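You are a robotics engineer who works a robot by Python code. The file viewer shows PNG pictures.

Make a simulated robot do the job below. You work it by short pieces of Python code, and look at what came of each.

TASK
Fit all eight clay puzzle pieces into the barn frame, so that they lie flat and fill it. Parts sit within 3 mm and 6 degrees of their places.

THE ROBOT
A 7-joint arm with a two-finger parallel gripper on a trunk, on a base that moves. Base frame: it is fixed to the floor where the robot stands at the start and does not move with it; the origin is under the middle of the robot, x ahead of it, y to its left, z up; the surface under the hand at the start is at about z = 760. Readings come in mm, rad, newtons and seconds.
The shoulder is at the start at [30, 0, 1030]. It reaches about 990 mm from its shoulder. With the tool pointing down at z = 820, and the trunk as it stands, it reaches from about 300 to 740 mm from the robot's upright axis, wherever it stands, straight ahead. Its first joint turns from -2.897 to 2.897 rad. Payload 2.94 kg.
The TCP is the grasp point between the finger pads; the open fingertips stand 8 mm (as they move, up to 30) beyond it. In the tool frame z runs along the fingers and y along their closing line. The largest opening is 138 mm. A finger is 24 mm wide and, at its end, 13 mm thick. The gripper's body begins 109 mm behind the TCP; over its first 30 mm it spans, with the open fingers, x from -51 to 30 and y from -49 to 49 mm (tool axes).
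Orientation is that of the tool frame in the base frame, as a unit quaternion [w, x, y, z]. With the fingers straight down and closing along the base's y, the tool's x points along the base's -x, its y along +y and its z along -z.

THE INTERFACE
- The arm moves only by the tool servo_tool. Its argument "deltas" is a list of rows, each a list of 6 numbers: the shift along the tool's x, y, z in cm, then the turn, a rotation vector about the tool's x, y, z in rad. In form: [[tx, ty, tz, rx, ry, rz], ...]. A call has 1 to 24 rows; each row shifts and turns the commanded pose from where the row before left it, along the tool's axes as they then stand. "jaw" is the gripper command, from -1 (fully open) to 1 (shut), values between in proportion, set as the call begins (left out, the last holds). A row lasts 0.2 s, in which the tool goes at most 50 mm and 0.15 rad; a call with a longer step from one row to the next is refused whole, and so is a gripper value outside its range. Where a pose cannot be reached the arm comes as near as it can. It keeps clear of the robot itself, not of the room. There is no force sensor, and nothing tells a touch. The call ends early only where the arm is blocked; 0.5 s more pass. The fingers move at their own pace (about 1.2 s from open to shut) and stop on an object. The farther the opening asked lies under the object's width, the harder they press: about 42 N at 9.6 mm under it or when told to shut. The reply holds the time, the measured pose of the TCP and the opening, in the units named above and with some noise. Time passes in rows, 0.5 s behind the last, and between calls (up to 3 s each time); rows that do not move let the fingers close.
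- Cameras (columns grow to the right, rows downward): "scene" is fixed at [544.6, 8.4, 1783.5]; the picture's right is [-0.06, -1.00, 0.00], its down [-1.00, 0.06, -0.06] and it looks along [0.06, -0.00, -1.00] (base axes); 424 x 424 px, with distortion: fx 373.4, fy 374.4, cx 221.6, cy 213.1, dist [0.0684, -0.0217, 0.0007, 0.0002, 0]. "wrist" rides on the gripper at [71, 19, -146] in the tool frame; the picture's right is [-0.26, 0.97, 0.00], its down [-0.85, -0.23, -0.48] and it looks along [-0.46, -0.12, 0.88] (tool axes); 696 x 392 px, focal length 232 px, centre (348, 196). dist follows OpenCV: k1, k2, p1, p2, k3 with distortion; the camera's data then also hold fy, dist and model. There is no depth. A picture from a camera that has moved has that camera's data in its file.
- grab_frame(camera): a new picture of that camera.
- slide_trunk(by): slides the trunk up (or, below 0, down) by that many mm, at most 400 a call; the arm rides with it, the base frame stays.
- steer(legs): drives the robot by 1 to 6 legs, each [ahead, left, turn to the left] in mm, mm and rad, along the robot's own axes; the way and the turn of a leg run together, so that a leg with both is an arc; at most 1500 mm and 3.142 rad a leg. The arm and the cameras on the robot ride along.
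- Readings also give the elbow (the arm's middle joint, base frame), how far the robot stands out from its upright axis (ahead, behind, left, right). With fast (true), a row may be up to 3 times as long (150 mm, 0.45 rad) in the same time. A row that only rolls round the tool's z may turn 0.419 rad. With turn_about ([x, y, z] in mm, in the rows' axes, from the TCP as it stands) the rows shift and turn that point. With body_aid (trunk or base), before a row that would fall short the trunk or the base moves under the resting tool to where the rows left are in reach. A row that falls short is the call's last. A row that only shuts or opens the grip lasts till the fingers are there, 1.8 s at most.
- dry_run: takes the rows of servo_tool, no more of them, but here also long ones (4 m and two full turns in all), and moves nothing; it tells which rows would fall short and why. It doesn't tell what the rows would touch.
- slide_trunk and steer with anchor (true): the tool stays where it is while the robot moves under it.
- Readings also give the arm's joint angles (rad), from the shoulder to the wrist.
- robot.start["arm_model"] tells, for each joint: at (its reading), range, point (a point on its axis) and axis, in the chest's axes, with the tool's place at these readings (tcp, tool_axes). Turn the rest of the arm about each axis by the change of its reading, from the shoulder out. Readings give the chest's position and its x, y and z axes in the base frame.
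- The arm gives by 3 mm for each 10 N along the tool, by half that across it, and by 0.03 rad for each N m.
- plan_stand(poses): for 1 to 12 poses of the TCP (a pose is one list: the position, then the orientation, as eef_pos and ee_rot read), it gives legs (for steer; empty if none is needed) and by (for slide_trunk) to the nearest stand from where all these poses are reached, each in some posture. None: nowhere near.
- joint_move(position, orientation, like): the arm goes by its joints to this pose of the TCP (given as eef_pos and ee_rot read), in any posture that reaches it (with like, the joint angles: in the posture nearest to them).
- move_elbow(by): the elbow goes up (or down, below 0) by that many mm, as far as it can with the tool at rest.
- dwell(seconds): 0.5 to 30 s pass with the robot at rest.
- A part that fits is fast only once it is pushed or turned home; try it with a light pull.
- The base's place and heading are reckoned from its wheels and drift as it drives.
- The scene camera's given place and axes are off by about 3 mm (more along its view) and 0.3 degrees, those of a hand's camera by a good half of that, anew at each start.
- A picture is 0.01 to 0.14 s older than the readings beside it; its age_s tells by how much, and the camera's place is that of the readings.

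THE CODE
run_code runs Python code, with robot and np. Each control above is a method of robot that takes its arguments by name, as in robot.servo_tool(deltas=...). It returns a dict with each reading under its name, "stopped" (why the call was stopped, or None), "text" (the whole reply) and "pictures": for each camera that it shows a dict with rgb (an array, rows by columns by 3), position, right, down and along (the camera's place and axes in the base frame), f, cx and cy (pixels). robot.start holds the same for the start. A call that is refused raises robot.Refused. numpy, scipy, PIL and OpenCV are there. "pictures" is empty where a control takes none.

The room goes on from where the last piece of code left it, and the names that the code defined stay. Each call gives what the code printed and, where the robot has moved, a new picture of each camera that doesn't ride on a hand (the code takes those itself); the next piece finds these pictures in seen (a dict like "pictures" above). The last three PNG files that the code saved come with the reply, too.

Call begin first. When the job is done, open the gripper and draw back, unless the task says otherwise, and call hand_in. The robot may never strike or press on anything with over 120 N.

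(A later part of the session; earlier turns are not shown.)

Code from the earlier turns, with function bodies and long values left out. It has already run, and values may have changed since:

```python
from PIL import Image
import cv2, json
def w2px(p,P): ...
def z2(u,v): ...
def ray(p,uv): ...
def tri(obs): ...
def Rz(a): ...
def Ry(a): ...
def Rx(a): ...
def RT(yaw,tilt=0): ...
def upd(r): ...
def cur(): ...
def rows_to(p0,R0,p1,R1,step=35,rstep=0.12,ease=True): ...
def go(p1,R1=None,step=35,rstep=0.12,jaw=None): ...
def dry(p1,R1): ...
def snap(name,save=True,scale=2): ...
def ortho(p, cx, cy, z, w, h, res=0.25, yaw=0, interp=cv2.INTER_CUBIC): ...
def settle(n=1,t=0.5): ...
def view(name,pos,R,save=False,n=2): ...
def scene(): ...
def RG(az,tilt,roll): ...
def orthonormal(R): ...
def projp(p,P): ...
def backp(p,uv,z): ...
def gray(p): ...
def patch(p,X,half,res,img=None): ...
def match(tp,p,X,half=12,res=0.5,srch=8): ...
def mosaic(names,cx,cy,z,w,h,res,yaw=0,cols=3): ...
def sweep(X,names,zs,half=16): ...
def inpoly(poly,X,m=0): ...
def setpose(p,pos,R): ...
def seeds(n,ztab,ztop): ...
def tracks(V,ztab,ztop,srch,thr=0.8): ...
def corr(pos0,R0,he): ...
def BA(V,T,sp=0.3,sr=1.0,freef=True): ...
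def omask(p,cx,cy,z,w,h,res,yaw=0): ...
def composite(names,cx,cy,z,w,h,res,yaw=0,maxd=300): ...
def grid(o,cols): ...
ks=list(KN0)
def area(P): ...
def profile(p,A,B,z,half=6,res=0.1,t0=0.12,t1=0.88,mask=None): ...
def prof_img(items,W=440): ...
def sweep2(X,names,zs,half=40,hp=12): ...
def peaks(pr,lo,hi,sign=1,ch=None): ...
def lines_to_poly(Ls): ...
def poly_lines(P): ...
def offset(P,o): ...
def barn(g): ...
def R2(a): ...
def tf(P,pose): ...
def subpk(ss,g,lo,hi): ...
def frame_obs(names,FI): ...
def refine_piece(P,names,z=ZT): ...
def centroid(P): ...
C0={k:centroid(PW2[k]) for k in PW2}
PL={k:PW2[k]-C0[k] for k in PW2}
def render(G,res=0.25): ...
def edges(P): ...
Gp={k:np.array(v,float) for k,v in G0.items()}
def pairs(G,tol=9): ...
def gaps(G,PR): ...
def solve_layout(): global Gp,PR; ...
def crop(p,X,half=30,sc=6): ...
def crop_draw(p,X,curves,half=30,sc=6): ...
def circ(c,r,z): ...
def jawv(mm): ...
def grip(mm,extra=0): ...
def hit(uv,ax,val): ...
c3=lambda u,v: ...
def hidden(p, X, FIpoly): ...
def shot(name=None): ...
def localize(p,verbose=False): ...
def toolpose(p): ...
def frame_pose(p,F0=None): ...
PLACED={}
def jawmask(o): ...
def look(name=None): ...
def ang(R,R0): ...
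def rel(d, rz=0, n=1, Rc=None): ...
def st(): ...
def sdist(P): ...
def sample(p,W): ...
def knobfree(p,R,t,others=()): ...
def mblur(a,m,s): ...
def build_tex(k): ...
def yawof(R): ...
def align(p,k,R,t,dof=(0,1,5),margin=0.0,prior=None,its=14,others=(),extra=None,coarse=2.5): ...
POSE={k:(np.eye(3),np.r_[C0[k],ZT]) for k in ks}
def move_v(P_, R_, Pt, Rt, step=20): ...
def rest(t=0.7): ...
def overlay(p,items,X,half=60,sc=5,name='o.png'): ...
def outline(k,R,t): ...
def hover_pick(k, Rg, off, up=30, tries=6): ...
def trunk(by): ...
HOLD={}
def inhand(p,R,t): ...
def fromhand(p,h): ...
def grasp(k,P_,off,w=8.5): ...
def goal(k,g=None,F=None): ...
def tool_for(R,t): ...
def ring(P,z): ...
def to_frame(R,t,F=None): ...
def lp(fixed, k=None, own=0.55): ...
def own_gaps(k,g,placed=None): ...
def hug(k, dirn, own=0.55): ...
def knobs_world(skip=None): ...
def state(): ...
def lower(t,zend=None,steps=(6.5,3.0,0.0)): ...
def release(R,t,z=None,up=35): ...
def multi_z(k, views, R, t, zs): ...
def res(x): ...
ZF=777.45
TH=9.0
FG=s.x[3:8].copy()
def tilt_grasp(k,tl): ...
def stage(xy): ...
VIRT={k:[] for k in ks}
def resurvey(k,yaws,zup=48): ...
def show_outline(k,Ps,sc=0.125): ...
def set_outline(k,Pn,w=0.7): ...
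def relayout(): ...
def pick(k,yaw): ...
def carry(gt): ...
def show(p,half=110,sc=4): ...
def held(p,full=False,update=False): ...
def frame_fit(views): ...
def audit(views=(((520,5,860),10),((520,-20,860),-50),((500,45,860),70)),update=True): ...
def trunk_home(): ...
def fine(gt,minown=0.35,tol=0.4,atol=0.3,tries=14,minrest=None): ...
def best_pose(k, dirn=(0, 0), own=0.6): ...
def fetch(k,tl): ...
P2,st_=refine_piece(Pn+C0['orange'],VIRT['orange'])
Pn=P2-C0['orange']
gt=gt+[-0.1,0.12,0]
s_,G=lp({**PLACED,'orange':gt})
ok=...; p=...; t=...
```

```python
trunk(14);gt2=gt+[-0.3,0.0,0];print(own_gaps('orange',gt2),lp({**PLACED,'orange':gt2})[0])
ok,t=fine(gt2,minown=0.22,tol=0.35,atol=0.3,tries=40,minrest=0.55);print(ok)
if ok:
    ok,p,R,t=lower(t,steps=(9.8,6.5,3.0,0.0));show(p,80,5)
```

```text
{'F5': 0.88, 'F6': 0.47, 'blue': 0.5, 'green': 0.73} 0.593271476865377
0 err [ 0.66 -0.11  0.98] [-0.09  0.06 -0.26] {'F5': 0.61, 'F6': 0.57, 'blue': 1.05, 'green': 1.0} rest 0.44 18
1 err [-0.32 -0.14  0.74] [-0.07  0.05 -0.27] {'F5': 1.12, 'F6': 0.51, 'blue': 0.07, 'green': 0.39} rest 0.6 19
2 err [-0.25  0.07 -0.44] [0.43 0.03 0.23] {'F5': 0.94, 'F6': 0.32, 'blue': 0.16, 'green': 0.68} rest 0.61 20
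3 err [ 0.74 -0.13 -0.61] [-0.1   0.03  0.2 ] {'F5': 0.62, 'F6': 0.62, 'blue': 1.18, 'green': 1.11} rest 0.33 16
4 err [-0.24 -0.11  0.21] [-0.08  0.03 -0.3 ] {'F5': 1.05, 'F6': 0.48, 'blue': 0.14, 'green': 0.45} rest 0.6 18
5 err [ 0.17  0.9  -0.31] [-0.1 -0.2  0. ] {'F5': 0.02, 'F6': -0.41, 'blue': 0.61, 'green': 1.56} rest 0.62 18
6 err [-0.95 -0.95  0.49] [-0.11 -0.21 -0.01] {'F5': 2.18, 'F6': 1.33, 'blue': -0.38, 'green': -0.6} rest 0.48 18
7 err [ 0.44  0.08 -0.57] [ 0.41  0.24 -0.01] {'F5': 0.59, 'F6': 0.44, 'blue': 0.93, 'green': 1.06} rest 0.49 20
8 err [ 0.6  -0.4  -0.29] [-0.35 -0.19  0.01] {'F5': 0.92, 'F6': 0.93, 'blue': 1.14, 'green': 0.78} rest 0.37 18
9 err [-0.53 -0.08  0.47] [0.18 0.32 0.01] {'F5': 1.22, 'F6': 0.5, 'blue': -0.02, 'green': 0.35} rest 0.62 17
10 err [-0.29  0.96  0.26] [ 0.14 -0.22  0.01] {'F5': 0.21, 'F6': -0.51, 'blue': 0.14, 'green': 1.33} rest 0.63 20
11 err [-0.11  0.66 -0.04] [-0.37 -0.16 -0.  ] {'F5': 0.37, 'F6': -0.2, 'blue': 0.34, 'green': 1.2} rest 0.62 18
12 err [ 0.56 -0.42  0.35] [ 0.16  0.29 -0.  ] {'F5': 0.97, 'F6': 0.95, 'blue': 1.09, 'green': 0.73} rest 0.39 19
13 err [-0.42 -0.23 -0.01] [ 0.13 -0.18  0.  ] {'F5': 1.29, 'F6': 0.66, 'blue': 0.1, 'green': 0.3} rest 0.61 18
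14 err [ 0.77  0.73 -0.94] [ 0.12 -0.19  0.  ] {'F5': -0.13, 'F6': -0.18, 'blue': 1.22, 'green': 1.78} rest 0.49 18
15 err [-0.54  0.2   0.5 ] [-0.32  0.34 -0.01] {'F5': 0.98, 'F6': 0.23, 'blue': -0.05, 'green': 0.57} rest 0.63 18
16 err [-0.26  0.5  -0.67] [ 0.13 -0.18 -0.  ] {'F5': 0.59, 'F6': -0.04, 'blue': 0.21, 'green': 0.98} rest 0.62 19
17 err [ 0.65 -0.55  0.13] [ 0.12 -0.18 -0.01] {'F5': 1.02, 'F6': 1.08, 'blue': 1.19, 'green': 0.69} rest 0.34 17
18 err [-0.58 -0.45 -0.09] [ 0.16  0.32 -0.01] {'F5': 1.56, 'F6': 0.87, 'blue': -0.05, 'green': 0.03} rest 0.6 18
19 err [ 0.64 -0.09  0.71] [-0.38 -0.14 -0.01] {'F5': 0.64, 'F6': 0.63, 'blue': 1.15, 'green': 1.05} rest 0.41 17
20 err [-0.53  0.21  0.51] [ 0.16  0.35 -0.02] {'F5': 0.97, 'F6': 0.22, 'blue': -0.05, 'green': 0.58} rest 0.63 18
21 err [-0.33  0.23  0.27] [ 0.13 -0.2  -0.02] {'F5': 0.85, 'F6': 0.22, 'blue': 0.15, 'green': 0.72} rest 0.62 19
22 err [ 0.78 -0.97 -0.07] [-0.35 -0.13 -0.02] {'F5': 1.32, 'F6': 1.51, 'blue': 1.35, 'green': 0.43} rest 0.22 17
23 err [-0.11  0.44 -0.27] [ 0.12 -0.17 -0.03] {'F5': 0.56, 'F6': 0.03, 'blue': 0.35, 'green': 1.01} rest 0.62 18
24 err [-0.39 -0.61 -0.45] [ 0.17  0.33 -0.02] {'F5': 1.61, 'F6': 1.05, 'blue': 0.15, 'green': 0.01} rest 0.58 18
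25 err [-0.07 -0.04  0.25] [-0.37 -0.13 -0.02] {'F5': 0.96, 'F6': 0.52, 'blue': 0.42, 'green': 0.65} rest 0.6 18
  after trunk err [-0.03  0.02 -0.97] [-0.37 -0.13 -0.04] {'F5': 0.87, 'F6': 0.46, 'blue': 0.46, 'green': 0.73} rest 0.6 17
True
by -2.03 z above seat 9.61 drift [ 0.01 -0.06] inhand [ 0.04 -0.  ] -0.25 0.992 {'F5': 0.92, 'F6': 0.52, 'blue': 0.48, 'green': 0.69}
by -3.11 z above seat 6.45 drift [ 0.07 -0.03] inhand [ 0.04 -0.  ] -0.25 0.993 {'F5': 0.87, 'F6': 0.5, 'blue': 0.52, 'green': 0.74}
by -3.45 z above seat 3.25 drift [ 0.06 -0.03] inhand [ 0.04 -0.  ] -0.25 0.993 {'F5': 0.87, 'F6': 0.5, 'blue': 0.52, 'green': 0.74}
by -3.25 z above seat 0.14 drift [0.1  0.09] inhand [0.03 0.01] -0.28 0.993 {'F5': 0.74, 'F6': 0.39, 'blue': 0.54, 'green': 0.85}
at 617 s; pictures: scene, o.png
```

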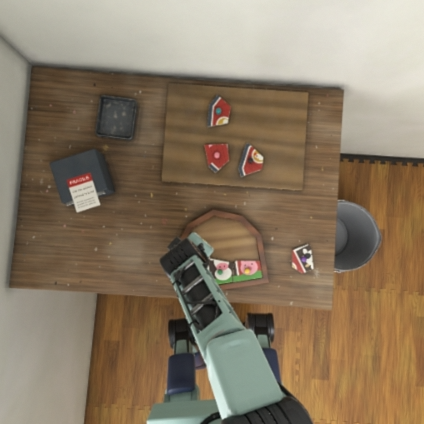

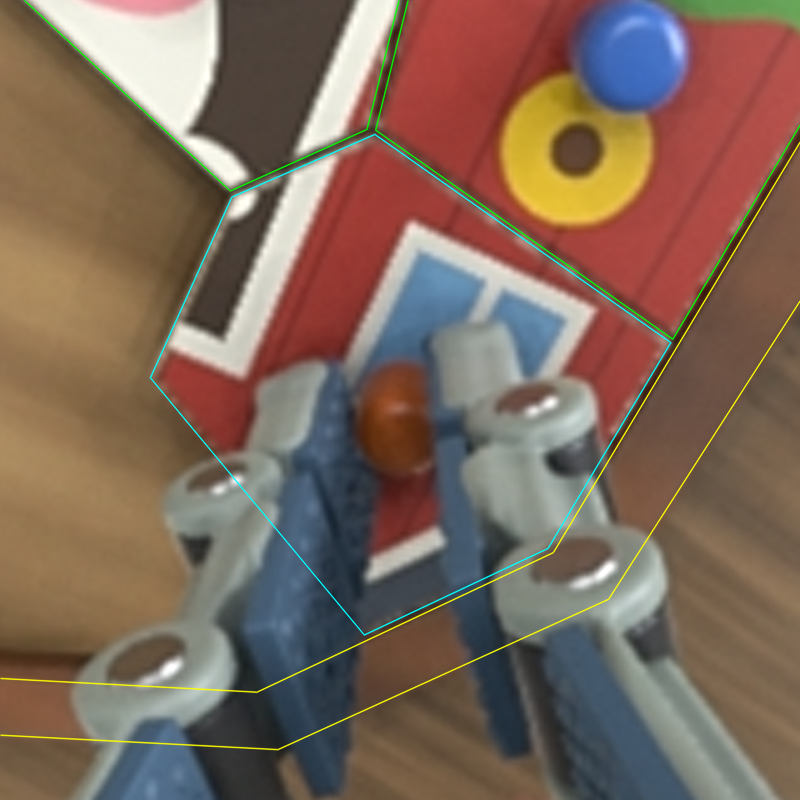

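```python
p=release(R,t);PLACED['orange']=to_frame(*POSE['orange']);print(own_gaps('orange',PLACED['orange']))
trunk_home();go([540,60,875],RT(45));go([700,-40,870],RT(80),jaw=-1)
resurvey('black',(80,140));resurvey('pink',(145,95));go([700,-40,860],RT(0));go([700,-60,860],RT(-90))
Pn=resurvey('pink',(-90,-140));P2,st_=refine_piece(Pn+C0['pink'],VIRT['pink']);Pp=P2-C0['pink'];print(Pp-PL['pink']);show_outline('pink',[Pp,PL['pink']]);a=np.array(Image.open('o.png'))
Pn=resurvey('black',(-150,-100));P2,st_=refine_piece(Pn+C0['black'],VIRT['black']);Pb=P2-C0['black'];print(Pb-PL['black']);show_outline('black',[Pb,PL['black']]);b=np.array(Image.open('o.png'))
Image.fromarray(np.hstack([a[:,60:-60],b[:,60:-60]])).save('o.png')
```

```text
opening 32.0
released [ 0.03 -0.01 -0.14] -0.03 {'ncc': 0.988, 'frac': 0.55, 'sd': array([0.02, 0.02, 0.05])}
lifted [0.06 0.02 0.  ] 0.01 {'ncc': 0.986, 'frac': 0.71, 'sd': array([0.02, 0.02, 0.05])}
{'F5': 0.68, 'F6': 0.38, 'blue': 0.61, 'green': 0.91}
80 6 [740.79 -80.66 780.5 ] 0.05 {'ncc': 0.992, 'frac': 0.92, 'sd': array([0.02, 0.01, 0.04])}
140 15 [740.53 -80.89 780.5 ] -0.05 {'ncc': 0.992, 'frac': 0.92, 'sd': array([0.02, 0.01, 0.04])}
[(18, -0.04, -0.05), (6, -0.08, 0.18), (16, 0.05, -0.07), (8, 0.05, 0.14), (16, 0.04, -0.03), (2, -0.1, -0.0)]
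145 23 [760.61   8.18 780.5 ] -0.07 {'ncc': 0.984, 'frac': 0.92, 'sd': array([0.04, 0.03, 0.06])}
95 16 [760.7    8.36 780.5 ] -0.02 {'ncc': 0.985, 'frac': 0.92, 'sd': array([0.04, 0.03, 0.06])}
[(6, -0.02, -0.16), (14, -0.09, 0.06), (12, -0.09, -0.08), (16, 0.02, 0.03), (16, 0.02, -0.05)]
-90 7 [760.8    8.45 780.5 ] -0.01 {'ncc': 0.986, 'frac': 0.92, 'sd': array([0.04, 0.03, 0.07])}
-140 24 [760.8    8.23 780.5 ] -0.15 {'ncc': 0.987, 'frac': 0.92, 'sd': array([0.04, 0.03, 0.07])}
[(12, -0.01, -0.09), (28, -0.03, 0.06), (24, -0.04, -0.06), (32, 0.05, 0.02), (32, 0.01, -0.06)]
[[-0.13 -0.07]
 [ 0.09  0.02]
 [-0.01 -0.01]
 [ 0.03  0.08]
 [ 0.08  0.08]]
-150 26 [740.74 -80.95 780.5 ] -0.05 {'ncc': 0.993, 'frac': 0.92, 'sd': array([0.02, 0.01, 0.04])}
-100 16 [740.74 -80.83 780.5 ] -0.02 {'ncc': 0.992, 'frac': 0.92, 'sd': array([0.02, 0.01, 0.04])}
[(36, 0.07, -0.05), (12, -0.1, 0.11), (32, 0.03, -0.04), (16, 0.05, 0.06), (32, 0.08, 0.02), (4, -0.15, -0.02)]
[[-0.28  0.2 ]
 [ 0.31 -0.09]
 [-0.07 -0.07]
 [ 0.03 -0.03]
 [ 0.01 -0.08]
 [-0.06 -0.19]]
at 648 s; pictures: scene, o.png
```

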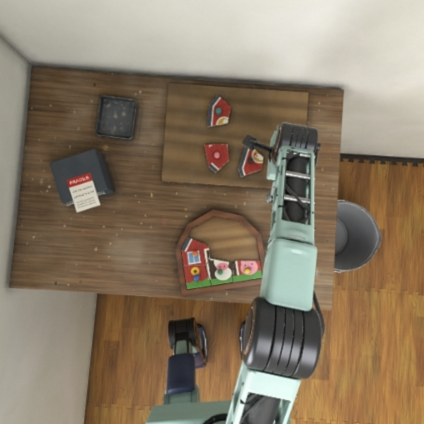

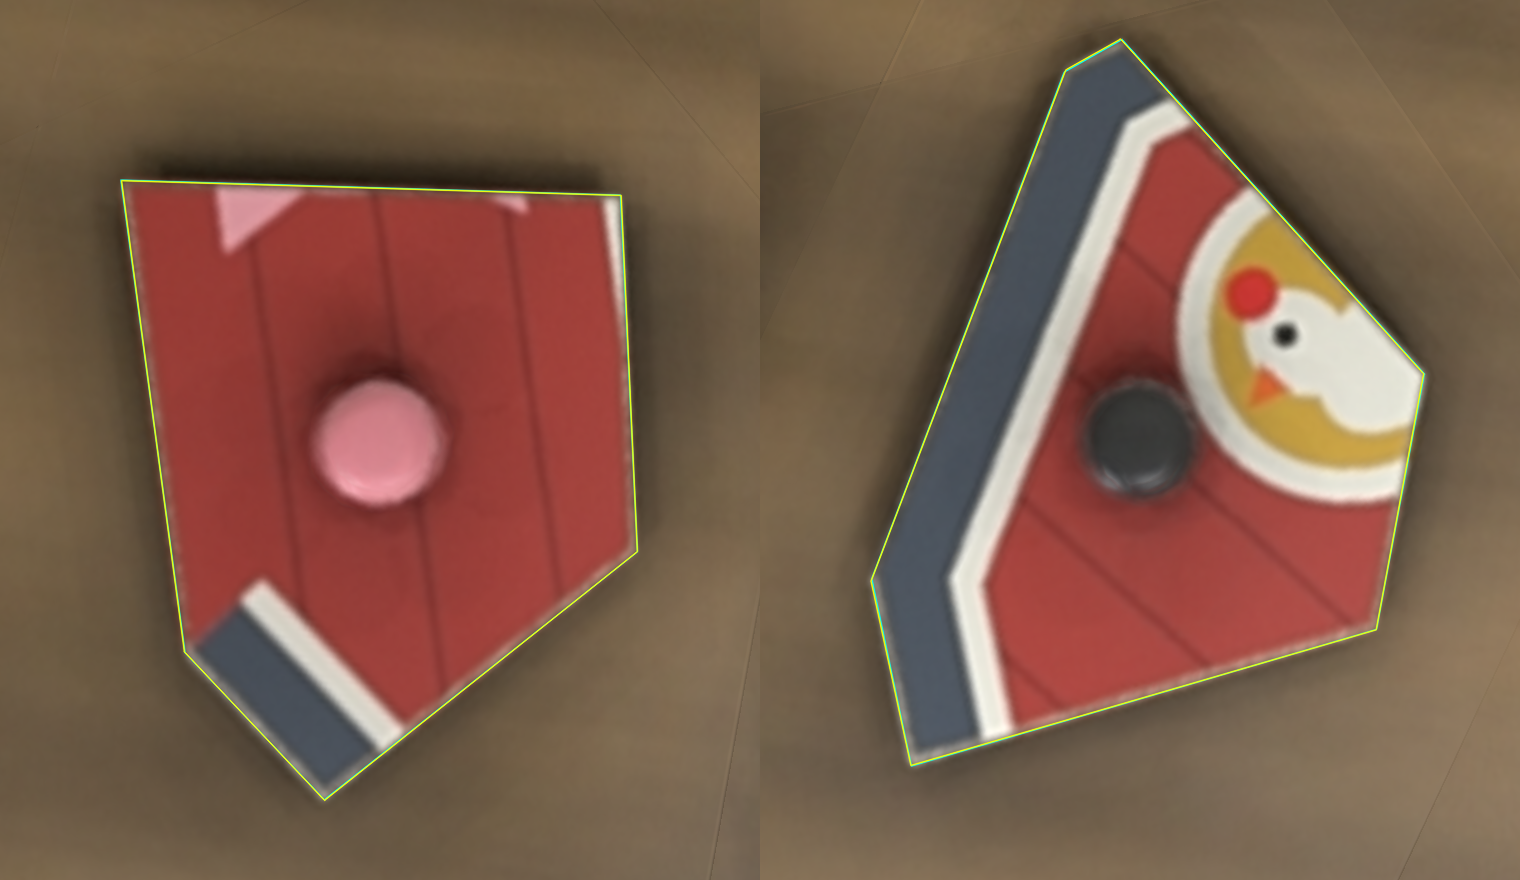

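```python
set_outline('pink',Pp,0.8);set_outline('black',Pb,0.8)
def hover_pick(k,Rg,off,up=30,tries=8):
    kn=lambda R,t:t+R@np.r_[centroid(PL[k]),0]
    R,t=POSE[k];go(t+off+[0,0,up],Rg,jaw=jawv(32))
    for i in range(tries):
        rest();p,P_,R_=look()
        R,t,inf=align(p,k,*POSE[k]);POSE[k]=(R,t)
        e=P_-(kn(R,t)+off+[0,0,up]);et=Rg.T@np.r_[e[:2],0];ea=ang(R_,Rg)
        print('pick',k,'piece',t,round(yawof(R),2),inf['ncc'],'lm',p['nlm'],'err',e,ea)
        if abs(et[1])<0.5 and abs(et[0])<0.9 and np.abs(ea[:2]).max()<0.33: break
        if i<tries-1: move_v(P_,R_,kn(R,t)+off+[0,0,up],Rg)
    assert inf['ncc']>0.9 and np.linalg.norm(e[:2])<2.5
    return p,P_,R_
fetch('teal',19)
```

```text
pick teal piece [879.16  -3.01 780.5 ] -0.12 0.994 lm 4 err [-0.1  -1.62  1.39] [ 0.03 -0.42 -0.05]
pick teal piece [879.17  -3.16 780.5 ] -0.09 0.993 lm 4 err [ 1.07 -0.27  0.07] [ 0.09  0.1  -0.04]
pick teal piece [879.13  -3.17 780.5 ] -0.08 0.993 lm 4 err [1.11 0.75 0.14] [ 0.1   0.11 -0.02]
pick teal piece [878.87  -1.69 780.5 ] -0.14 0.993 lm 2 err [ 0.81  0.11 -0.94] [0.18 0.12 0.05]
down [ 0.13 -0.48  0.61] [879.18  -3.1  780.5 ] -0.02 {'ncc': 0.985, 'frac': 0.58, 'sd': array([0.03, 0.03, 0.05])}
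opening 13.9
shut [ 0.04  0.38 -0.19] [-0.53  0.07  0.02] piece [ 0.04 -0.1   0.  ] 0.04 {'ncc': 0.989, 'frac': 0.44, 'sd': array([0.03, 0.05, 0.09])}
lifted 13.9 (array([ 0.01, -0.02,  0.  ]), array([-0.  ,  0.  , -0.04]), {'ncc': 0.989, 'frac': 0.44, 'sd': array([0.03, 0.04, 0.08])})
at 665 s; pictures: scene, o.png
```

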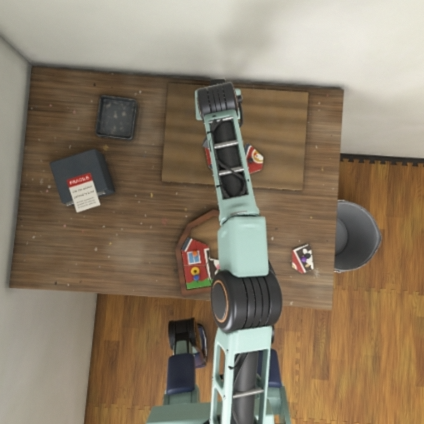

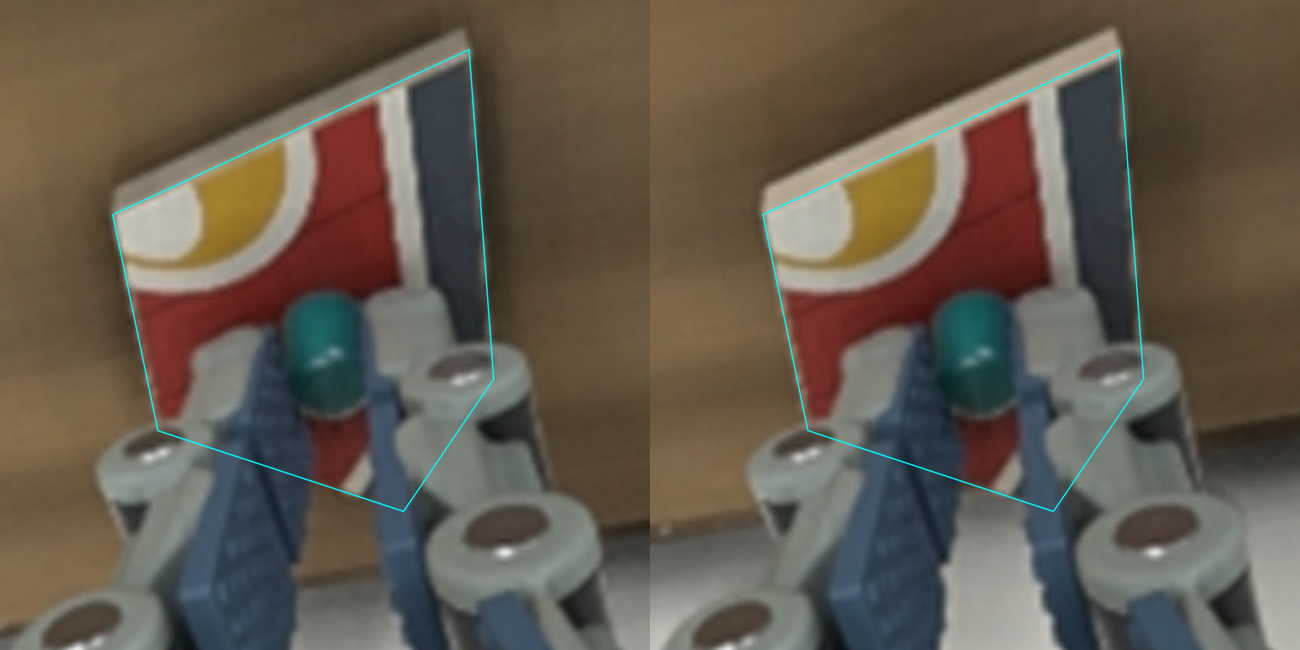

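```python
p=stage([580,-200])
go([585,-200,850],RT(-20))
Pn=resurvey('teal',(110,40,-30,-100));P2,st_=refine_piece(Pn+C0['teal'],VIRT['teal']);Pn=P2-C0['teal'];print(Pn-PL['teal']);show_outline('teal',[Pn,PL['teal']])
set_outline('teal',Pn,0.9);solve_layout();print();print(lp(PLACED)[0])
```

```text
[ 0.78 -0.32 29.07] [ 0.08 -0.08 -0.  ] 7
by -25.07 z above seat 4.13 drift [0.14 0.05] inhand [-0.02 -0.01] -0.08 0.99 
by -4.53 z above seat -0.22 drift [0.14 0.1 ] inhand [ 0.   -0.01] -0.1 0.99 
opening 31.5
released [-0.18  0.01  0.22] -0.03 {'ncc': 0.985, 'frac': 0.58, 'sd': array([0.03, 0.03, 0.05])}
lifted [ 0.02 -0.08  0.  ] -0.1 {'ncc': 0.994, 'frac': 0.81, 'sd': array([0.03, 0.02, 0.04])}
110 16 [ 580.64 -200.    770.5 ] -0.04 {'ncc': 0.991, 'frac': 0.92, 'sd': array([0.03, 0.02, 0.04])}
40 11 [ 580.73 -200.11  770.5 ] -0.0 {'ncc': 0.992, 'frac': 0.92, 'sd': array([0.03, 0.02, 0.04])}
-30 15 [ 580.83 -199.97  770.5 ] -0.05 {'ncc': 0.991, 'frac': 0.92, 'sd': array([0.03, 0.02, 0.04])}
-100 13 [ 580.81 -200.23  770.5 ] 0.04 {'ncc': 0.987, 'frac': 0.92, 'sd': array([0.03, 0.02, 0.04])}
[(32, -0.04, 0.08), (32, -0.2, 0.12), (24, -0.02, 0.02), (28, 0.16, -0.07), (20, 0.07, 0.22)]
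[[ 0.56 -0.21]
 [ 0.35 -0.01]
 [ 0.08  0.01]
 [ 0.25 -0.07]
 [ 0.03 -0.11]]
[0.78, 0.73]
('purple', 0, 'black', 3) [1.3 0.6]; ('purple', 1, 'orange', 0) [0.8 0.6]; ('purple', 2, 'green', 4) [0.9 0.8]; ('purple', 3, 'yellow', 0) [1.2 0.4]; ('purple', 4, 'pink', 2) [0.8 0.8]; ('purple', 5, 'teal', 2) [0.3 1.2]; ('teal', 0, 'F', 3) [0.9 0.6]; ('teal', 1, 'black', 4) [0.4 0.8]; ('teal', 2, 'purple', 5) [1.3 0.3]; ('teal', 3, 'pink', 1) [0.4 0.8]; ('teal', 4, 'F', 2) [0.6 0.8]; ('orange', 0, 'purple', 1) [0.6 0.8]; ('orange', 1, 'black', 2) [0.5 0.7]; ('orange', 2, 'F', 5) [0.9 0.8]; ('orange', 3, 'F', 6) [0.7 0.7]; ('orange', 4, 'blue', 2) [0.6 0.6]; ('orange', 5, 'green', 0) [0.9 0.7]; ('yellow', 0, 'purple', 3) [0.4 1.2]; ('yellow', 1, 'green', 3) [0.9 0.7]; ('yellow', 2, 'F', 0) [0.8 0.8]; ('yellow', 3, 'F', 1) [0.8 0.9]; ('yellow', 4, 'pink', 3) [0.7 0.8]; ('blue', 0, 'F', 0) [0.8 0.5]; ('blue', 1, 'green', 1) [0.7 0.9]; ('blue', 2, 'orange', 4) [0.6 0.6]; ('blue', 3, 'F', 6) [0.8 0.9]; ('pink', 0, 'F', 2) [0.9 0.9]; ('pink', 1, 'teal', 3) [0.8 0.4]; ('pink', 2, 'purple', 4) [0.8 0.8]; ('pink', 3, 'yellow', 4) [0.8 0.7]; ('pink', 4, 'F', 1) [0.7 0.7]; ('black', 0, 'F', 4) [0.6 0.7]; ('black', 1, 'F', 5) [0.9 0.8]; ('black', 2, 'orange', 1) [0.7 0.5]; ('black', 3, 'purple', 0) [0.6 1.3]; ('black', 4, 'teal', 1) [0.8 0.4]; ('black', 5, 'F', 3) [0.5 0.9]; ('green', 0, 'orange', 5) [0.7 0.9]; ('green', 1, 'blue', 1) [0.9 0.7]; ('green', 2, 'F', 0) [1.  0.8]; ('green', 3, 'yellow', 1) [0.7 0.9]; ('green', 4, 'purple', 2) [0.8 0.9]; 
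0.6108745705510797
at 692 s; pictures: scene, o.png
```

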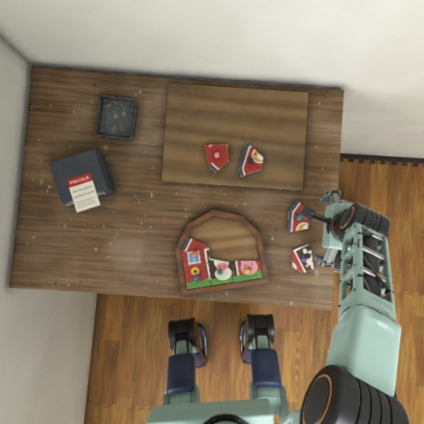

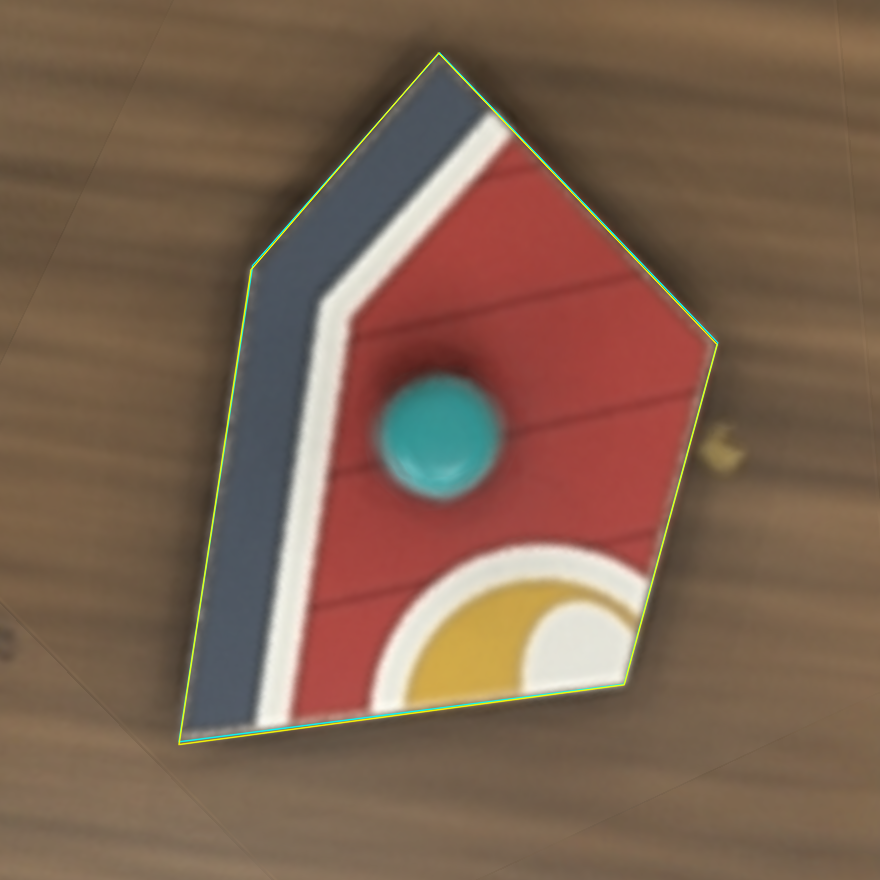

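```python
PLraw={k:v.copy() for k,v in PL.items()}
W={k:tf(PL[k],Gp[k]) for k in ks};new={k:[None]*len(W[k]) for k in ks};LF=poly_lines(barn(FG))
for k,i,m,j in PR:
    if m=='F': new[k][i]=(LF[j][0],LF[j][1]-0.78)
    else:
        A,B=edges(W[k])[i];C,D=edges(W[m])[j];A2=(A+D)/2;B2=(B+C)/2;d=(B2-A2)/np.linalg.norm(B2-A2);n=np.array([d[1],-d[0]]);new[k][i]=(n,n@A2-0.38)
for k in ks:
    Pn=(lines_to_poly(new[k])-Gp[k][:2])@R2(Gp[k][2]);print(k,np.abs(Pn-PL[k]).max().round(2),end='; ');set_outline(k,Pn,1.0)
relayout();trunk_home();vs=audit();print(lp(PLACED)[0])
pick('pink',-70)
gt=best_pose('pink',(-1.5,-1.5),0.5);print(gt,Gp['pink'],own_gaps('pink',gt),lp({**PLACED,'pink':gt})[0])
p=carry(gt);show(p)
```

```text
purple 0.3; teal 0.26; orange 0.27; yellow 0.31; blue 0.3; pink 0.33; black 0.31; green 0.22; gaps [0.77, 0.77]
frame (array([420.3 ,   8.78,   5.26]), 39, 0.19) model [420.2    8.83   5.27]
blue 2 moved [0.   0.03] -0.02 dz 0.29 off nominal [-0.21  0.33 -0.03]
yellow 3 moved [-0.01 -0.03] 0.0 dz -0.01 off nominal [-0.79 -0.62 -0.07]
green 3 moved [-0.03 -0.02] -0.01 dz -0.11 off nominal [-0.13 -0.12  0.1 ]
orange 3 moved [0.04 0.  ] -0.05 dz -0.11 off nominal [-0.13  0.27 -0.12]
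blue {'F0': 0.54, 'F6': 0.43, 'green': 1.16, 'orange': 0.81}
yellow {'F0': -0.07, 'F1': 0.12, 'green': 1.32}
green {'F0': 0.59, 'blue': 1.16, 'yellow': 1.32, 'orange': 1.01}
orange {'F5': 0.61, 'F6': 0.44, 'blue': 0.81, 'green': 1.01}
0.7819139272505093
pick pink piece [760.65   8.5  780.5 ] 0.06 0.981 lm 5 err [ 0.18  0.96 -2.12] [-0.28 -0.08  0.38]
down [ 0.05  0.65 -0.22] [760.72   8.47 780.5 ] 0.01 {'ncc': 0.946, 'frac': 0.5, 'sd': array([0.05, 0.05, 0.11])}
opening 13.6
shut [0.06 0.05 0.04] [ 0.03 -0.01 -0.  ] piece [0.46 0.09 0.  ] -0.18 {'ncc': 0.974, 'frac': 0.37, 'sd': array([0.04, 0.04, 0.09])}
lifted 13.6 (array([-0.,  0.,  0.]), array([ 0.  , -0.  ,  0.01]), {'ncc': 0.973, 'frac': 0.37, 'sd': array([0.04, 0.04, 0.09])}) [-0.55  0.11 32.32]
[ 81.19 -72.23 172.26] [ 81.98 -71.98 172.3 ] {'F1': 0.51, 'F2': 1.02, 'yellow': 0.7} 0.7836442138134172
place yaw -69.63670897254649 108.0800355963131
frame (array([420.44,   8.68,   5.18]), 12, 0.11075071970016026) [420.2    8.83   5.27] lm 7
[-0.83  0.86 30.19] [ 0.24 -0.05 -0.01] (array([0.01, 0.  , 0.  ]), array([ 0.  , -0.  ,  0.05]), {'ncc': 0.973, 'frac': 0.37, 'sd': array([0.04, 0.04, 0.08])})
at 728 s; pictures: scene, o.png
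```

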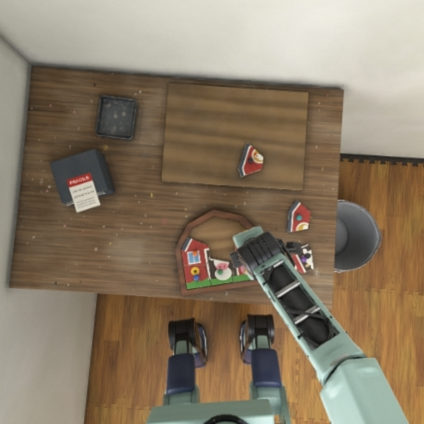

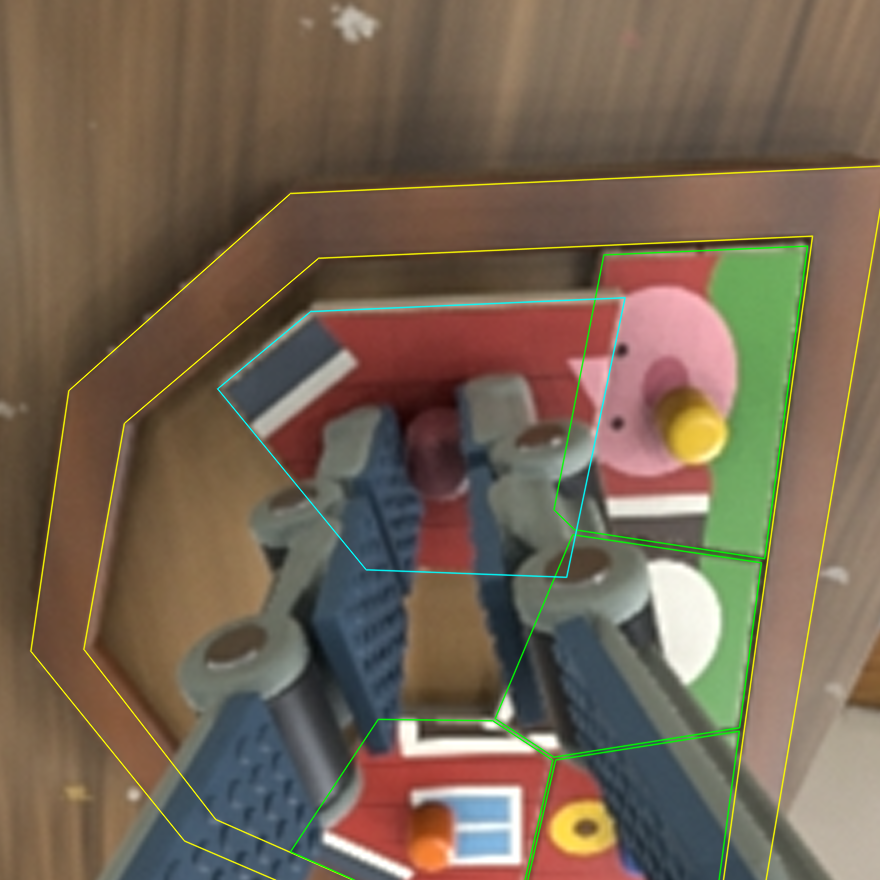

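```python
def nb_offsets(p):
    q=dict(p);M=p['mask'].copy()
    if HOLD:
        R,t=fromhand(p,HOLD['h']);o=np.c_[offset(PL[HOLD['k']],3),np.zeros(len(PL[HOLD['k']]))]@R.T+t
        cv2.fillConvexPoly(M,cv2.convexHull(np.round(projp(p,np.r_[o,o-[0,0,10]])).astype(np.int32)),0)
    q['mask']=M;out={}
    for m in PLACED:
        R,t=POSE[m]
        R1,t1,inf=align(q,m,R,t,others=knobs_world(m),coarse=1.5,its=8)
        if inf and inf['frac']>0.3 and inf['ncc']>0.9: out[m]=(t1[:2]-t[:2],float(ang(R1,R)[2]),inf['sd'])
    return out
def state():
    p,P_,R_=look();nb=nb_offsets(p)
    if nb:
        c=toolpose(p)[0][:2];w=np.array([1/(0.08**2+(v[2][:2]**2).sum()*2+(0.0012*np.linalg.norm(POSE[m][1][:2]-c))**2) for m,v in nb.items()]);w0=1/(0.5**2/max(p['nlm'],1)+0.08**2)
        d=(np.array([v[0] for v in nb.values()])*w[:,None]).sum(0)/(w.sum()+w0);p['position']=p['position']-np.r_[d,0];P_=P_-np.r_[d,0];p['nbd']=d
        if max(np.linalg.norm(v[0]) for v in nb.values())>0.45: print('  neighbours',{m:v[0] for m,v in nb.items()})
    R,t,d,a,inf=held(p)
    if np.linalg.norm(d)>0.35 or abs(a[2])>0.6: print('  in-hand change',d,a,inf)
    return p,P_,R_,R,t
def lower(t,zend=None,steps=(6.5,3.0,0.0)):
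    k=HOLD['k'];zend=ZF+TH if zend is None else zend;t0=t.copy();d0=None
    for s_ in steps:
        by=zend+s_-t[2];tprev=t
        trunk(by);rest(.5);p,P_,R_,R,t=state();R,t,d,a,inf=held(p)
        print('by',round(by,2),'z above seat',round(t[2]-zend,2),'drift',(t-t0)[:2],'inhand',d[:2],round(a[2],2),inf['ncc'],own_gaps(k,to_frame(R,t)) if zend>ZF+TH-1 else '')
        if np.linalg.norm(d)>0.45 or (t[2]-tprev[2]-by>1.2):
            print('possible contact');return False,p,R,t
    return True,p,R,t
print(nb_offsets(p))
ok,t=fine(gt,minown=0.28,tol=0.38,atol=0.3,tries=40);print(ok)
if ok:
    ok,p,R,t=lower(t,steps=(9.8,6.5,3.0,-0.2));show(p,80,5)
```

```text
{'yellow': (array([ 0.05, -0.14]), 0.03461801047346336, array([0.04, 0.03, 0.12])), 'orange': (array([ 0.07, -0.1 ]), 0.005631031055858714, array([0.03, 0.03, 0.09]))}
0 err [-0.85  1.1  17.41] [ 0.24 -0.05  0.05] {'F1': 1.69, 'F2': 2.42, 'yellow': -0.26} rest 0.49 7
1 err [ 0.51 -1.01 -0.33] [-0.29  0.06  0.06] {'F1': -0.54, 'F2': -0.06, 'yellow': 1.25} rest 0.78 7
2 err [0.65 0.13 0.5 ] [0.28 0.06 0.06] {'F1': 0.58, 'F2': 0.71, 'yellow': 1.31} rest 0.78 7
3 err [-0.31 -0.38  0.06] [-0.26  0.05  0.07] {'F1': 0.16, 'F2': 0.95, 'yellow': 0.38} rest 0.78 7
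4 err [-0.35 -0.3  -0.31] [ 0.23  0.05 -0.43] {'F1': 0.07, 'F2': 0.81, 'yellow': 0.16} rest 0.78 7
5 err [-0.3   0.63 -0.46] [0.23 0.03 0.06] {'F1': 1.16, 'F2': 1.7, 'yellow': 0.32} rest 0.71 7
6 err [-0.11  0.45  0.3 ] [-0.3  -0.45  0.09] {'F1': 0.95, 'F2': 1.44, 'yellow': 0.52} rest 0.75 7
7 err [ 0.8  -0.49  0.03] [-0.25  0.09  0.05] {'F1': -0.04, 'F2': 0.14, 'yellow': 1.5} rest 0.78 7
8 err [-0.09  0.49  0.75] [0.29 0.05 0.07] {'F1': 0.99, 'F2': 1.46, 'yellow': 0.54} rest 0.74 7
9 err [-0.19 -0.68 -0.93] [-0.25  0.08  0.05] {'F1': -0.15, 'F2': 0.64, 'yellow': 0.53} rest 0.78 7
10 err [-0.11  0.51  0.83] [0.29 0.01 0.05] {'F1': 1.03, 'F2': 1.49, 'yellow': 0.53} rest 0.73 7
11 err [-0.14 -0.72 -0.27] [-0.27  0.06  0.05] {'F1': -0.19, 'F2': 0.58, 'yellow': 0.58} rest 0.78 7
12 err [0.61 1.23 0.45] [0.26 0.06 0.05] {'F1': 1.69, 'F2': 1.56, 'yellow': 1.2} rest 0.43 7
13 err [-0.42  0.07  0.25] [-0.26  0.04 -0.46] {'F1': 0.43, 'F2': 1.12, 'yellow': 0.04} rest 0.77 7
14 err [-0.36  0.22  0.12] [0.26 0.05 0.05] {'F1': 0.76, 'F2': 1.43, 'yellow': 0.3} rest 0.78 7
15 err [-0.31  0.82  0.  ] [0.28 0.07 0.11] {'F1': 1.32, 'F2': 1.86, 'yellow': 0.27} rest 0.62 7
16 err [ 0.82 -0.32  0.73] [-0.2   0.18  0.12] {'F1': 0.08, 'F2': 0.26, 'yellow': 1.48} rest 0.78 7
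17 err [-0.71 -0.32 -1.05] [-0.2   0.17  0.12] {'F1': 0.22, 'F2': 1.26, 'yellow': -0.04} rest 0.78 7
18 err [-0.38 -0.09  0.08] [ 0.23 -0.45 -0.38] {'F1': 0.3, 'F2': 1.01, 'yellow': 0.14} rest 0.78 7
19 err [ 0.39 -1.25  0.97] [0.29 0.09 0.15] {'F1': -0.82, 'F2': -0.16, 'yellow': 1.11} rest 0.78 7
20 err [-0.41  0.69  0.64] [-0.2   0.11  0.12] {'F1': 1.19, 'F2': 1.83, 'yellow': 0.18} rest 0.68 7
  neighbours {'yellow': array([ 0.09, -0.13]), 'orange': array([ 0.22, -0.4 ])}
21 err [-0.47 -0.26 -0.59] [-0.25  0.09  0.12] {'F1': 0.26, 'F2': 1.15, 'yellow': 0.19} rest 0.78 7
22 err [-0.16 -0.16  0.36] [ 0.22 -0.4  -0.36] {'F1': 0.22, 'F2': 0.82, 'yellow': 0.38} rest 0.78 7
23 err [ 0.91  0.5  -0.12] [-0.19  0.15  0.15] {'F1': 0.87, 'F2': 0.82, 'yellow': 1.49} rest 0.72 7
24 err [-0.04 -1.01 -0.43] [0.33 0.21 0.13] {'F1': -0.54, 'F2': 0.3, 'yellow': 0.67} rest 0.78 7
25 err [ 0.16 -0.2  -0.73] [-0.24 -0.37 -0.38] {'F1': 0.15, 'F2': 0.58, 'yellow': 0.69} rest 0.78 7
26 err [0.05 0.82 0.2 ] [-0.19  0.2   0.13] {'F1': 1.28, 'F2': 1.62, 'yellow': 0.63} rest 0.62 7
27 err [-0.04  0.2  -0.08] [0.3  0.13 0.12] {'F1': 0.68, 'F2': 1.22, 'yellow': 0.58} rest 0.78 7
  after trunk err [-1.03  0.33 -1.29] [0.31 0.13 0.13] {'F1': 0.89, 'F2': 1.96, 'yellow': -0.42} rest 0.78 7
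28 err [ 0.01 -0.02 -0.51] [-0.21  0.11  0.14] {'F1': 0.44, 'F2': 1.01, 'yellow': 0.64} rest 0.78 7
  after trunk err [ 0.08 -0.02 -1.68] [-0.2   0.15  0.15] {'F1': 0.43, 'F2': 0.97, 'yellow': 0.7} rest 0.78 7
True
by -1.32 z above seat 10.02 drift [ 0.1  -0.03] inhand [-0.   -0.01] 0.14 0.973 {'F1': 0.39, 'F2': 0.88, 'yellow': 0.81}
by -3.52 z above seat 6.78 drift [0.06 0.01] inhand [ 0.   -0.01] 0.14 0.972 {'F1': 0.45, 'F2': 0.94, 'yellow': 0.77}
by -3.78 z above seat 2.75 drift [ 0.29 -0.23] inhand [ 0.01 -0.01] 0.14 0.972 {'F1': 0.18, 'F2': 0.61, 'yellow': 1.01}
by -2.95 z above seat 0.15 drift [ 0.23 -0.32] inhand [-0. -0.] 0.14 0.972 {'F1': 0.09, 'F2': 0.58, 'yellow': 0.96}
at 772 s; pictures: scene, o.png
```

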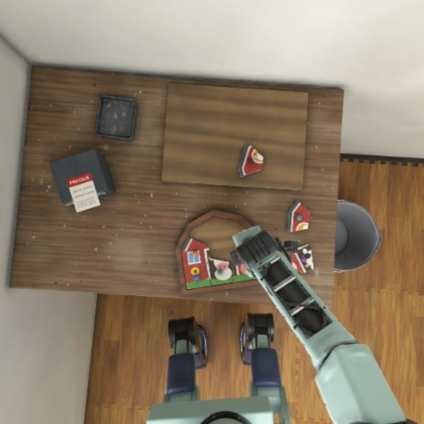

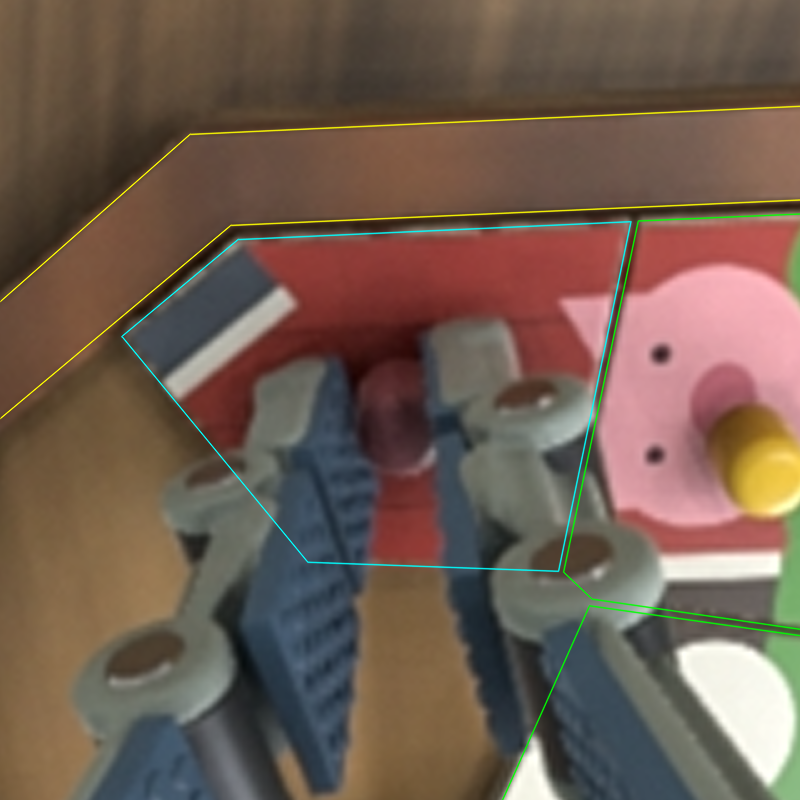

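```python
p=release(R,t);PLACED['pink']=to_frame(*POSE['pink']);print(own_gaps('pink',PLACED['pink']))
trunk_home();vs=audit(views=(((500,45,860),70),((520,5,860),10),((520,-20,860),-50)));print(lp(PLACED)[0])
Image.open('o.png').save('a.png')
pick('black',55)
gt=best_pose('black',(1.0,1.5),0.5);print(gt,Gp['black'],own_gaps('black',gt),lp({**PLACED,'black':gt})[0])
p=carry(gt);show(p)
```

```text
opening 32.1
released [-0.01 -0.14 -0.15] 0.04 {'ncc': 0.955, 'frac': 0.5, 'sd': array([0.05, 0.05, 0.11])}
lifted [0.07 0.06 0.  ] 0.0 {'ncc': 0.981, 'frac': 0.67, 'sd': array([0.04, 0.04, 0.09])}
{'F1': -0.02, 'F2': 0.48, 'yellow': 1.01}
frame (array([420.31,   8.85,   5.26]), 42, 0.19) model [420.2    8.83   5.27]
blue 2 moved [-0.01  0.  ] 0.06 dz -0.56 off nominal [-0.22  0.33  0.02]
yellow 3 moved [0.01 0.05] -0.0 dz -0.17 off nominal [-0.78 -0.58 -0.07]
green 3 moved [0.03 0.03] 0.01 dz -0.41 off nominal [-0.1  -0.09  0.11]
orange 3 moved [0.01 0.02] -0.0 dz -0.39 off nominal [-0.12  0.3  -0.12]
pink 3 moved [-0.03  0.03] 0.03 dz -0.18 off nominal [-0.47 -0.66  0.18]
blue {'F0': 0.54, 'F6': 0.42, 'green': 1.16, 'orange': 0.8}
yellow {'F0': -0.05, 'F1': 0.17, 'green': 1.3, 'pink': 0.96}
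green {'F0': 0.62, 'blue': 1.16, 'yellow': 1.3, 'orange': 0.99}
orange {'F5': 0.59, 'F6': 0.42, 'blue': 0.8, 'green': 0.99}
pink {'F1': -0.0, 'F2': 0.52, 'yellow': 0.96}
0.7776433442071621
pick black piece [740.65 -80.74 780.5 ] -0.06 0.989 lm 23 err [ 0.45 -0.08 -0.86] [ 0.16 -0.28 -0.24]
down [ 0.44 -0.32  0.03] [740.62 -80.74 780.5 ] -0.03 {'ncc': 0.977, 'frac': 0.46, 'sd': array([0.03, 0.02, 0.07])}
opening 13.9
shut [-0.02  0.02 -0.04] [-0.01 -0.   -0.  ] piece [ 0.2  -0.18  0.  ] 0.0 {'ncc': 0.986, 'frac': 0.38, 'sd': array([0.04, 0.04, 0.1 ])}
lifted 13.9 (array([0., 0., 0.]), array([ 0.  , -0.  , -0.01]), {'ncc': 0.986, 'frac': 0.38, 'sd': array([0.04, 0.04, 0.09])}) [ 0.2   0.34 32.49]
[142.1   28.36 -47.89] [142.13  28.16 -47.88] {'F3': 0.88, 'F4': 0.72, 'F5': 0.62, 'orange': 0.83} 0.7822703196465018
place yaw 54.871637015833095 12.134788731403345
frame (array([420.19,   8.98,   5.04]), 11, 0.11501831186105349) [420.2    8.83   5.27] lm 31
[ 0.54  1.87 28.3 ] [ 0.19 -0.33  0.  ] (array([-0.,  0.,  0.]), array([ 0., -0., -0.]), {'ncc': 0.986, 'frac': 0.38, 'sd': array([0.03, 0.05, 0.09])})
at 802 s; pictures: scene, a.png, o.png
```

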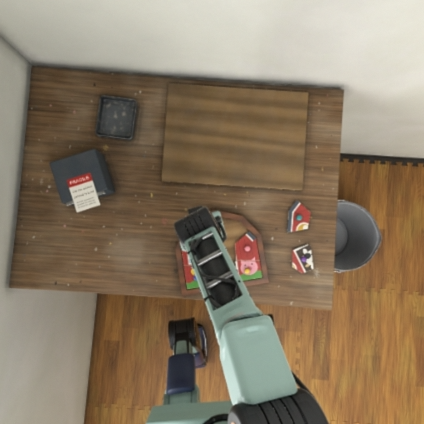

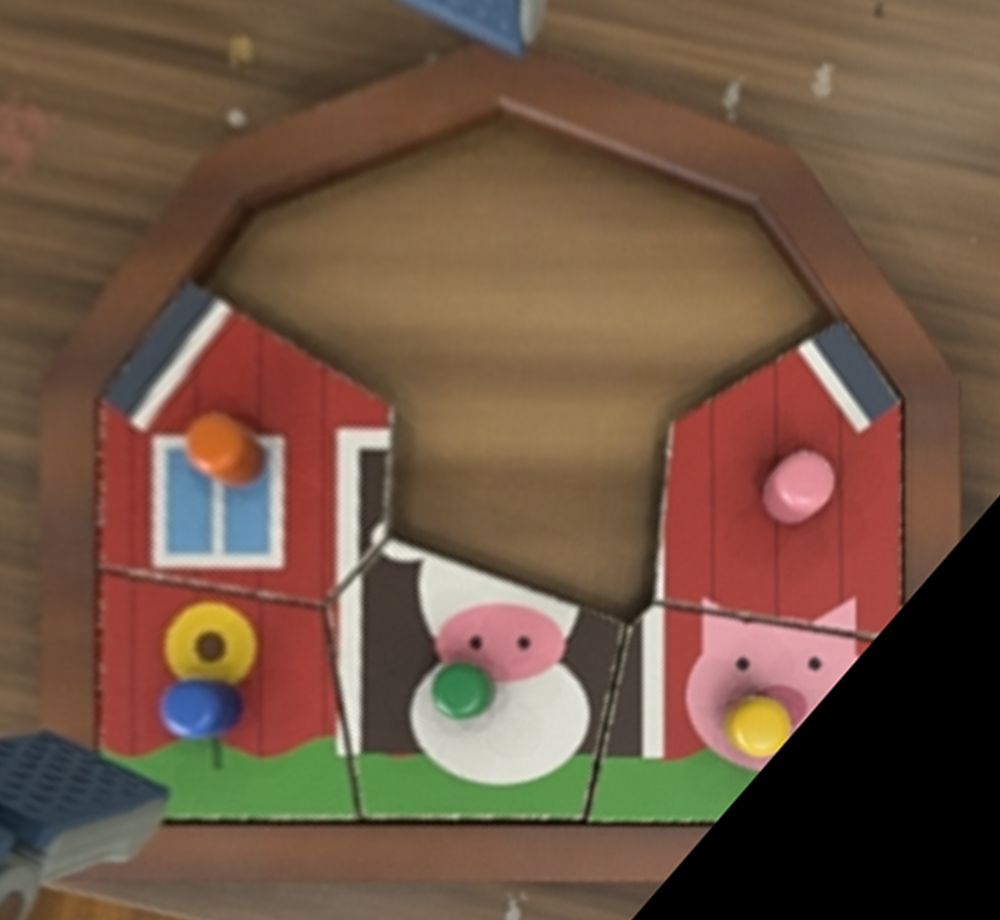

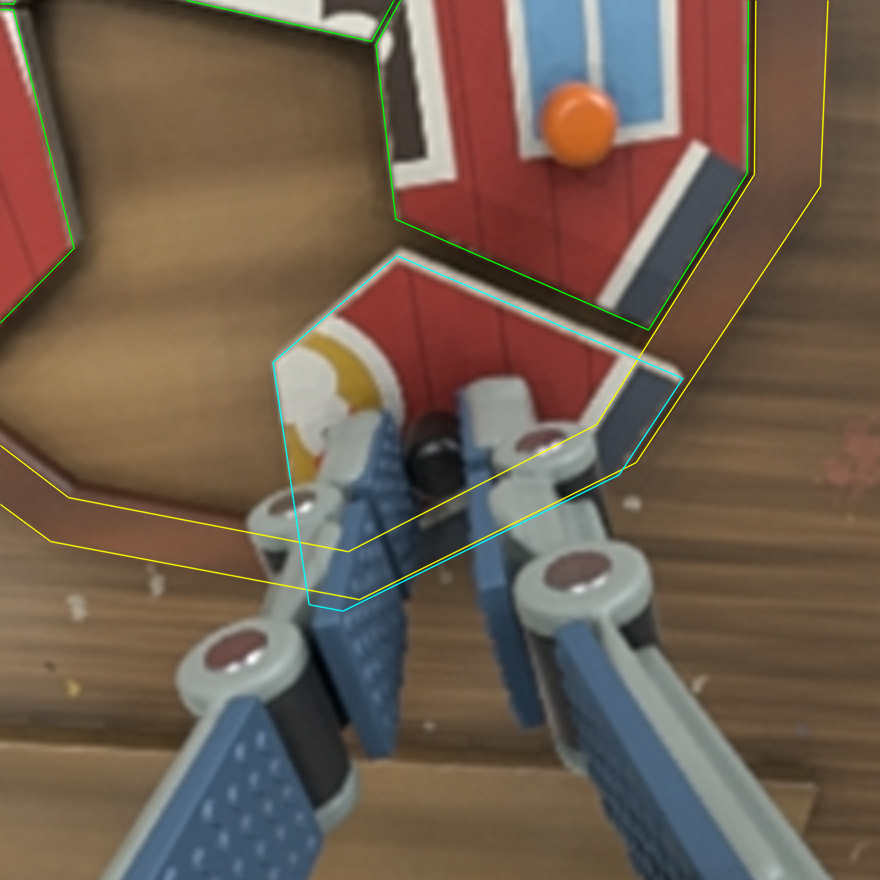

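```python
gt=gt+[0.18,0.1,0];print(own_gaps('black',gt))
ok,t=fine(gt,minown=0.22,tol=0.38,atol=0.3,tries=45);print(ok)
if ok:
    ok,p,R,t=lower(t,steps=(9.8,6.5,3.0,-0.2));show(p,80,5)
```

```text
{'F3': 0.75, 'F4': 0.52, 'F5': 0.44, 'orange': 0.93}
0 err [ 0.61  1.86 15.52] [ 0.2  -0.33  0.01] {'F3': 0.67, 'F4': -0.85, 'F5': -1.47, 'orange': 0.65} rest -9 32
1 err [ 0.2  -1.    1.19] [-0.28  0.2   0.02] {'F3': 0.27, 'F4': 0.79, 'F5': 1.2, 'orange': 1.54} rest 0.66 29
2 err [-0.53  0.28 -0.02] [ 0.19 -0.33  0.04] {'F3': 1.32, 'F4': 0.86, 'F5': 0.48, 'orange': 0.31} rest 0.78 30
3 err [-0.71  0.04 -1.17] [-0.28  0.19  0.04] {'F3': 1.43, 'F4': 1.13, 'F5': 0.77, 'orange': 0.25} rest 0.76 27
4 err [ 0.37  1.2  -0.33] [0.21 0.17 0.03] {'F3': 0.71, 'F4': -0.35, 'F5': -0.78, 'orange': 0.72} rest 0.79 30
5 err [-0.09 -0.77  0.3 ] [ 0.19 -0.35 -0.47] {'F3': 0.73, 'F4': 0.71, 'F5': 0.88, 'orange': 1.14} rest 0.65 29
6 err [0.38 0.19 0.11] [-0.28  0.19  0.03] {'F3': 0.42, 'F4': 0.09, 'F5': 0.09, 'orange': 1.17} rest 0.79 27
7 err [-0.55  0.48 -0.06] [0.22 0.17 0.02] {'F3': 1.4, 'F4': 0.8, 'F5': 0.32, 'orange': 0.21} rest 0.78 29
8 err [-0.72 -0.75  0.44] [-0.32 -0.31  0.02] {'F3': 1.23, 'F4': 1.51, 'F5': 1.46, 'orange': 0.6} rest 0.68 26
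9 err [ 0.03 -0.27 -1.22] [0.22 0.16 0.03] {'F3': 0.64, 'F4': 0.62, 'F5': 0.67, 'orange': 1.06} rest 0.79 29
  after trunk err [-0.05 -0.24 -2.  ] [0.21 0.18 0.02] {'F3': 0.72, 'F4': 0.67, 'F5': 0.68, 'orange': 0.98} rest 0.78 29
True
by -1.0 z above seat 9.61 drift [0.03 0.02] inhand [-0.01  0.01] 0.01 0.986 {'F3': 0.71, 'F4': 0.64, 'F5': 0.66, 'orange': 0.99}
by -3.11 z above seat 6.49 drift [0.07 0.07] inhand [-0.01  0.02] 0.03 0.986 {'F3': 0.66, 'F4': 0.56, 'F5': 0.59, 'orange': 0.99}
by -3.49 z above seat 3.27 drift [0.06 0.11] inhand [-0.02  0.04] 0.06 0.986 {'F3': 0.68, 'F4': 0.53, 'F5': 0.57, 'orange': 0.94}
by -3.47 z above seat -0.02 drift [ 0.13 -0.01] inhand [-0.03  0.02] 0.11 0.986 {'F3': 0.57, 'F4': 0.5, 'F5': 0.65, 'orange': 1.03}
at 820 s; pictures: scene, o.png
```

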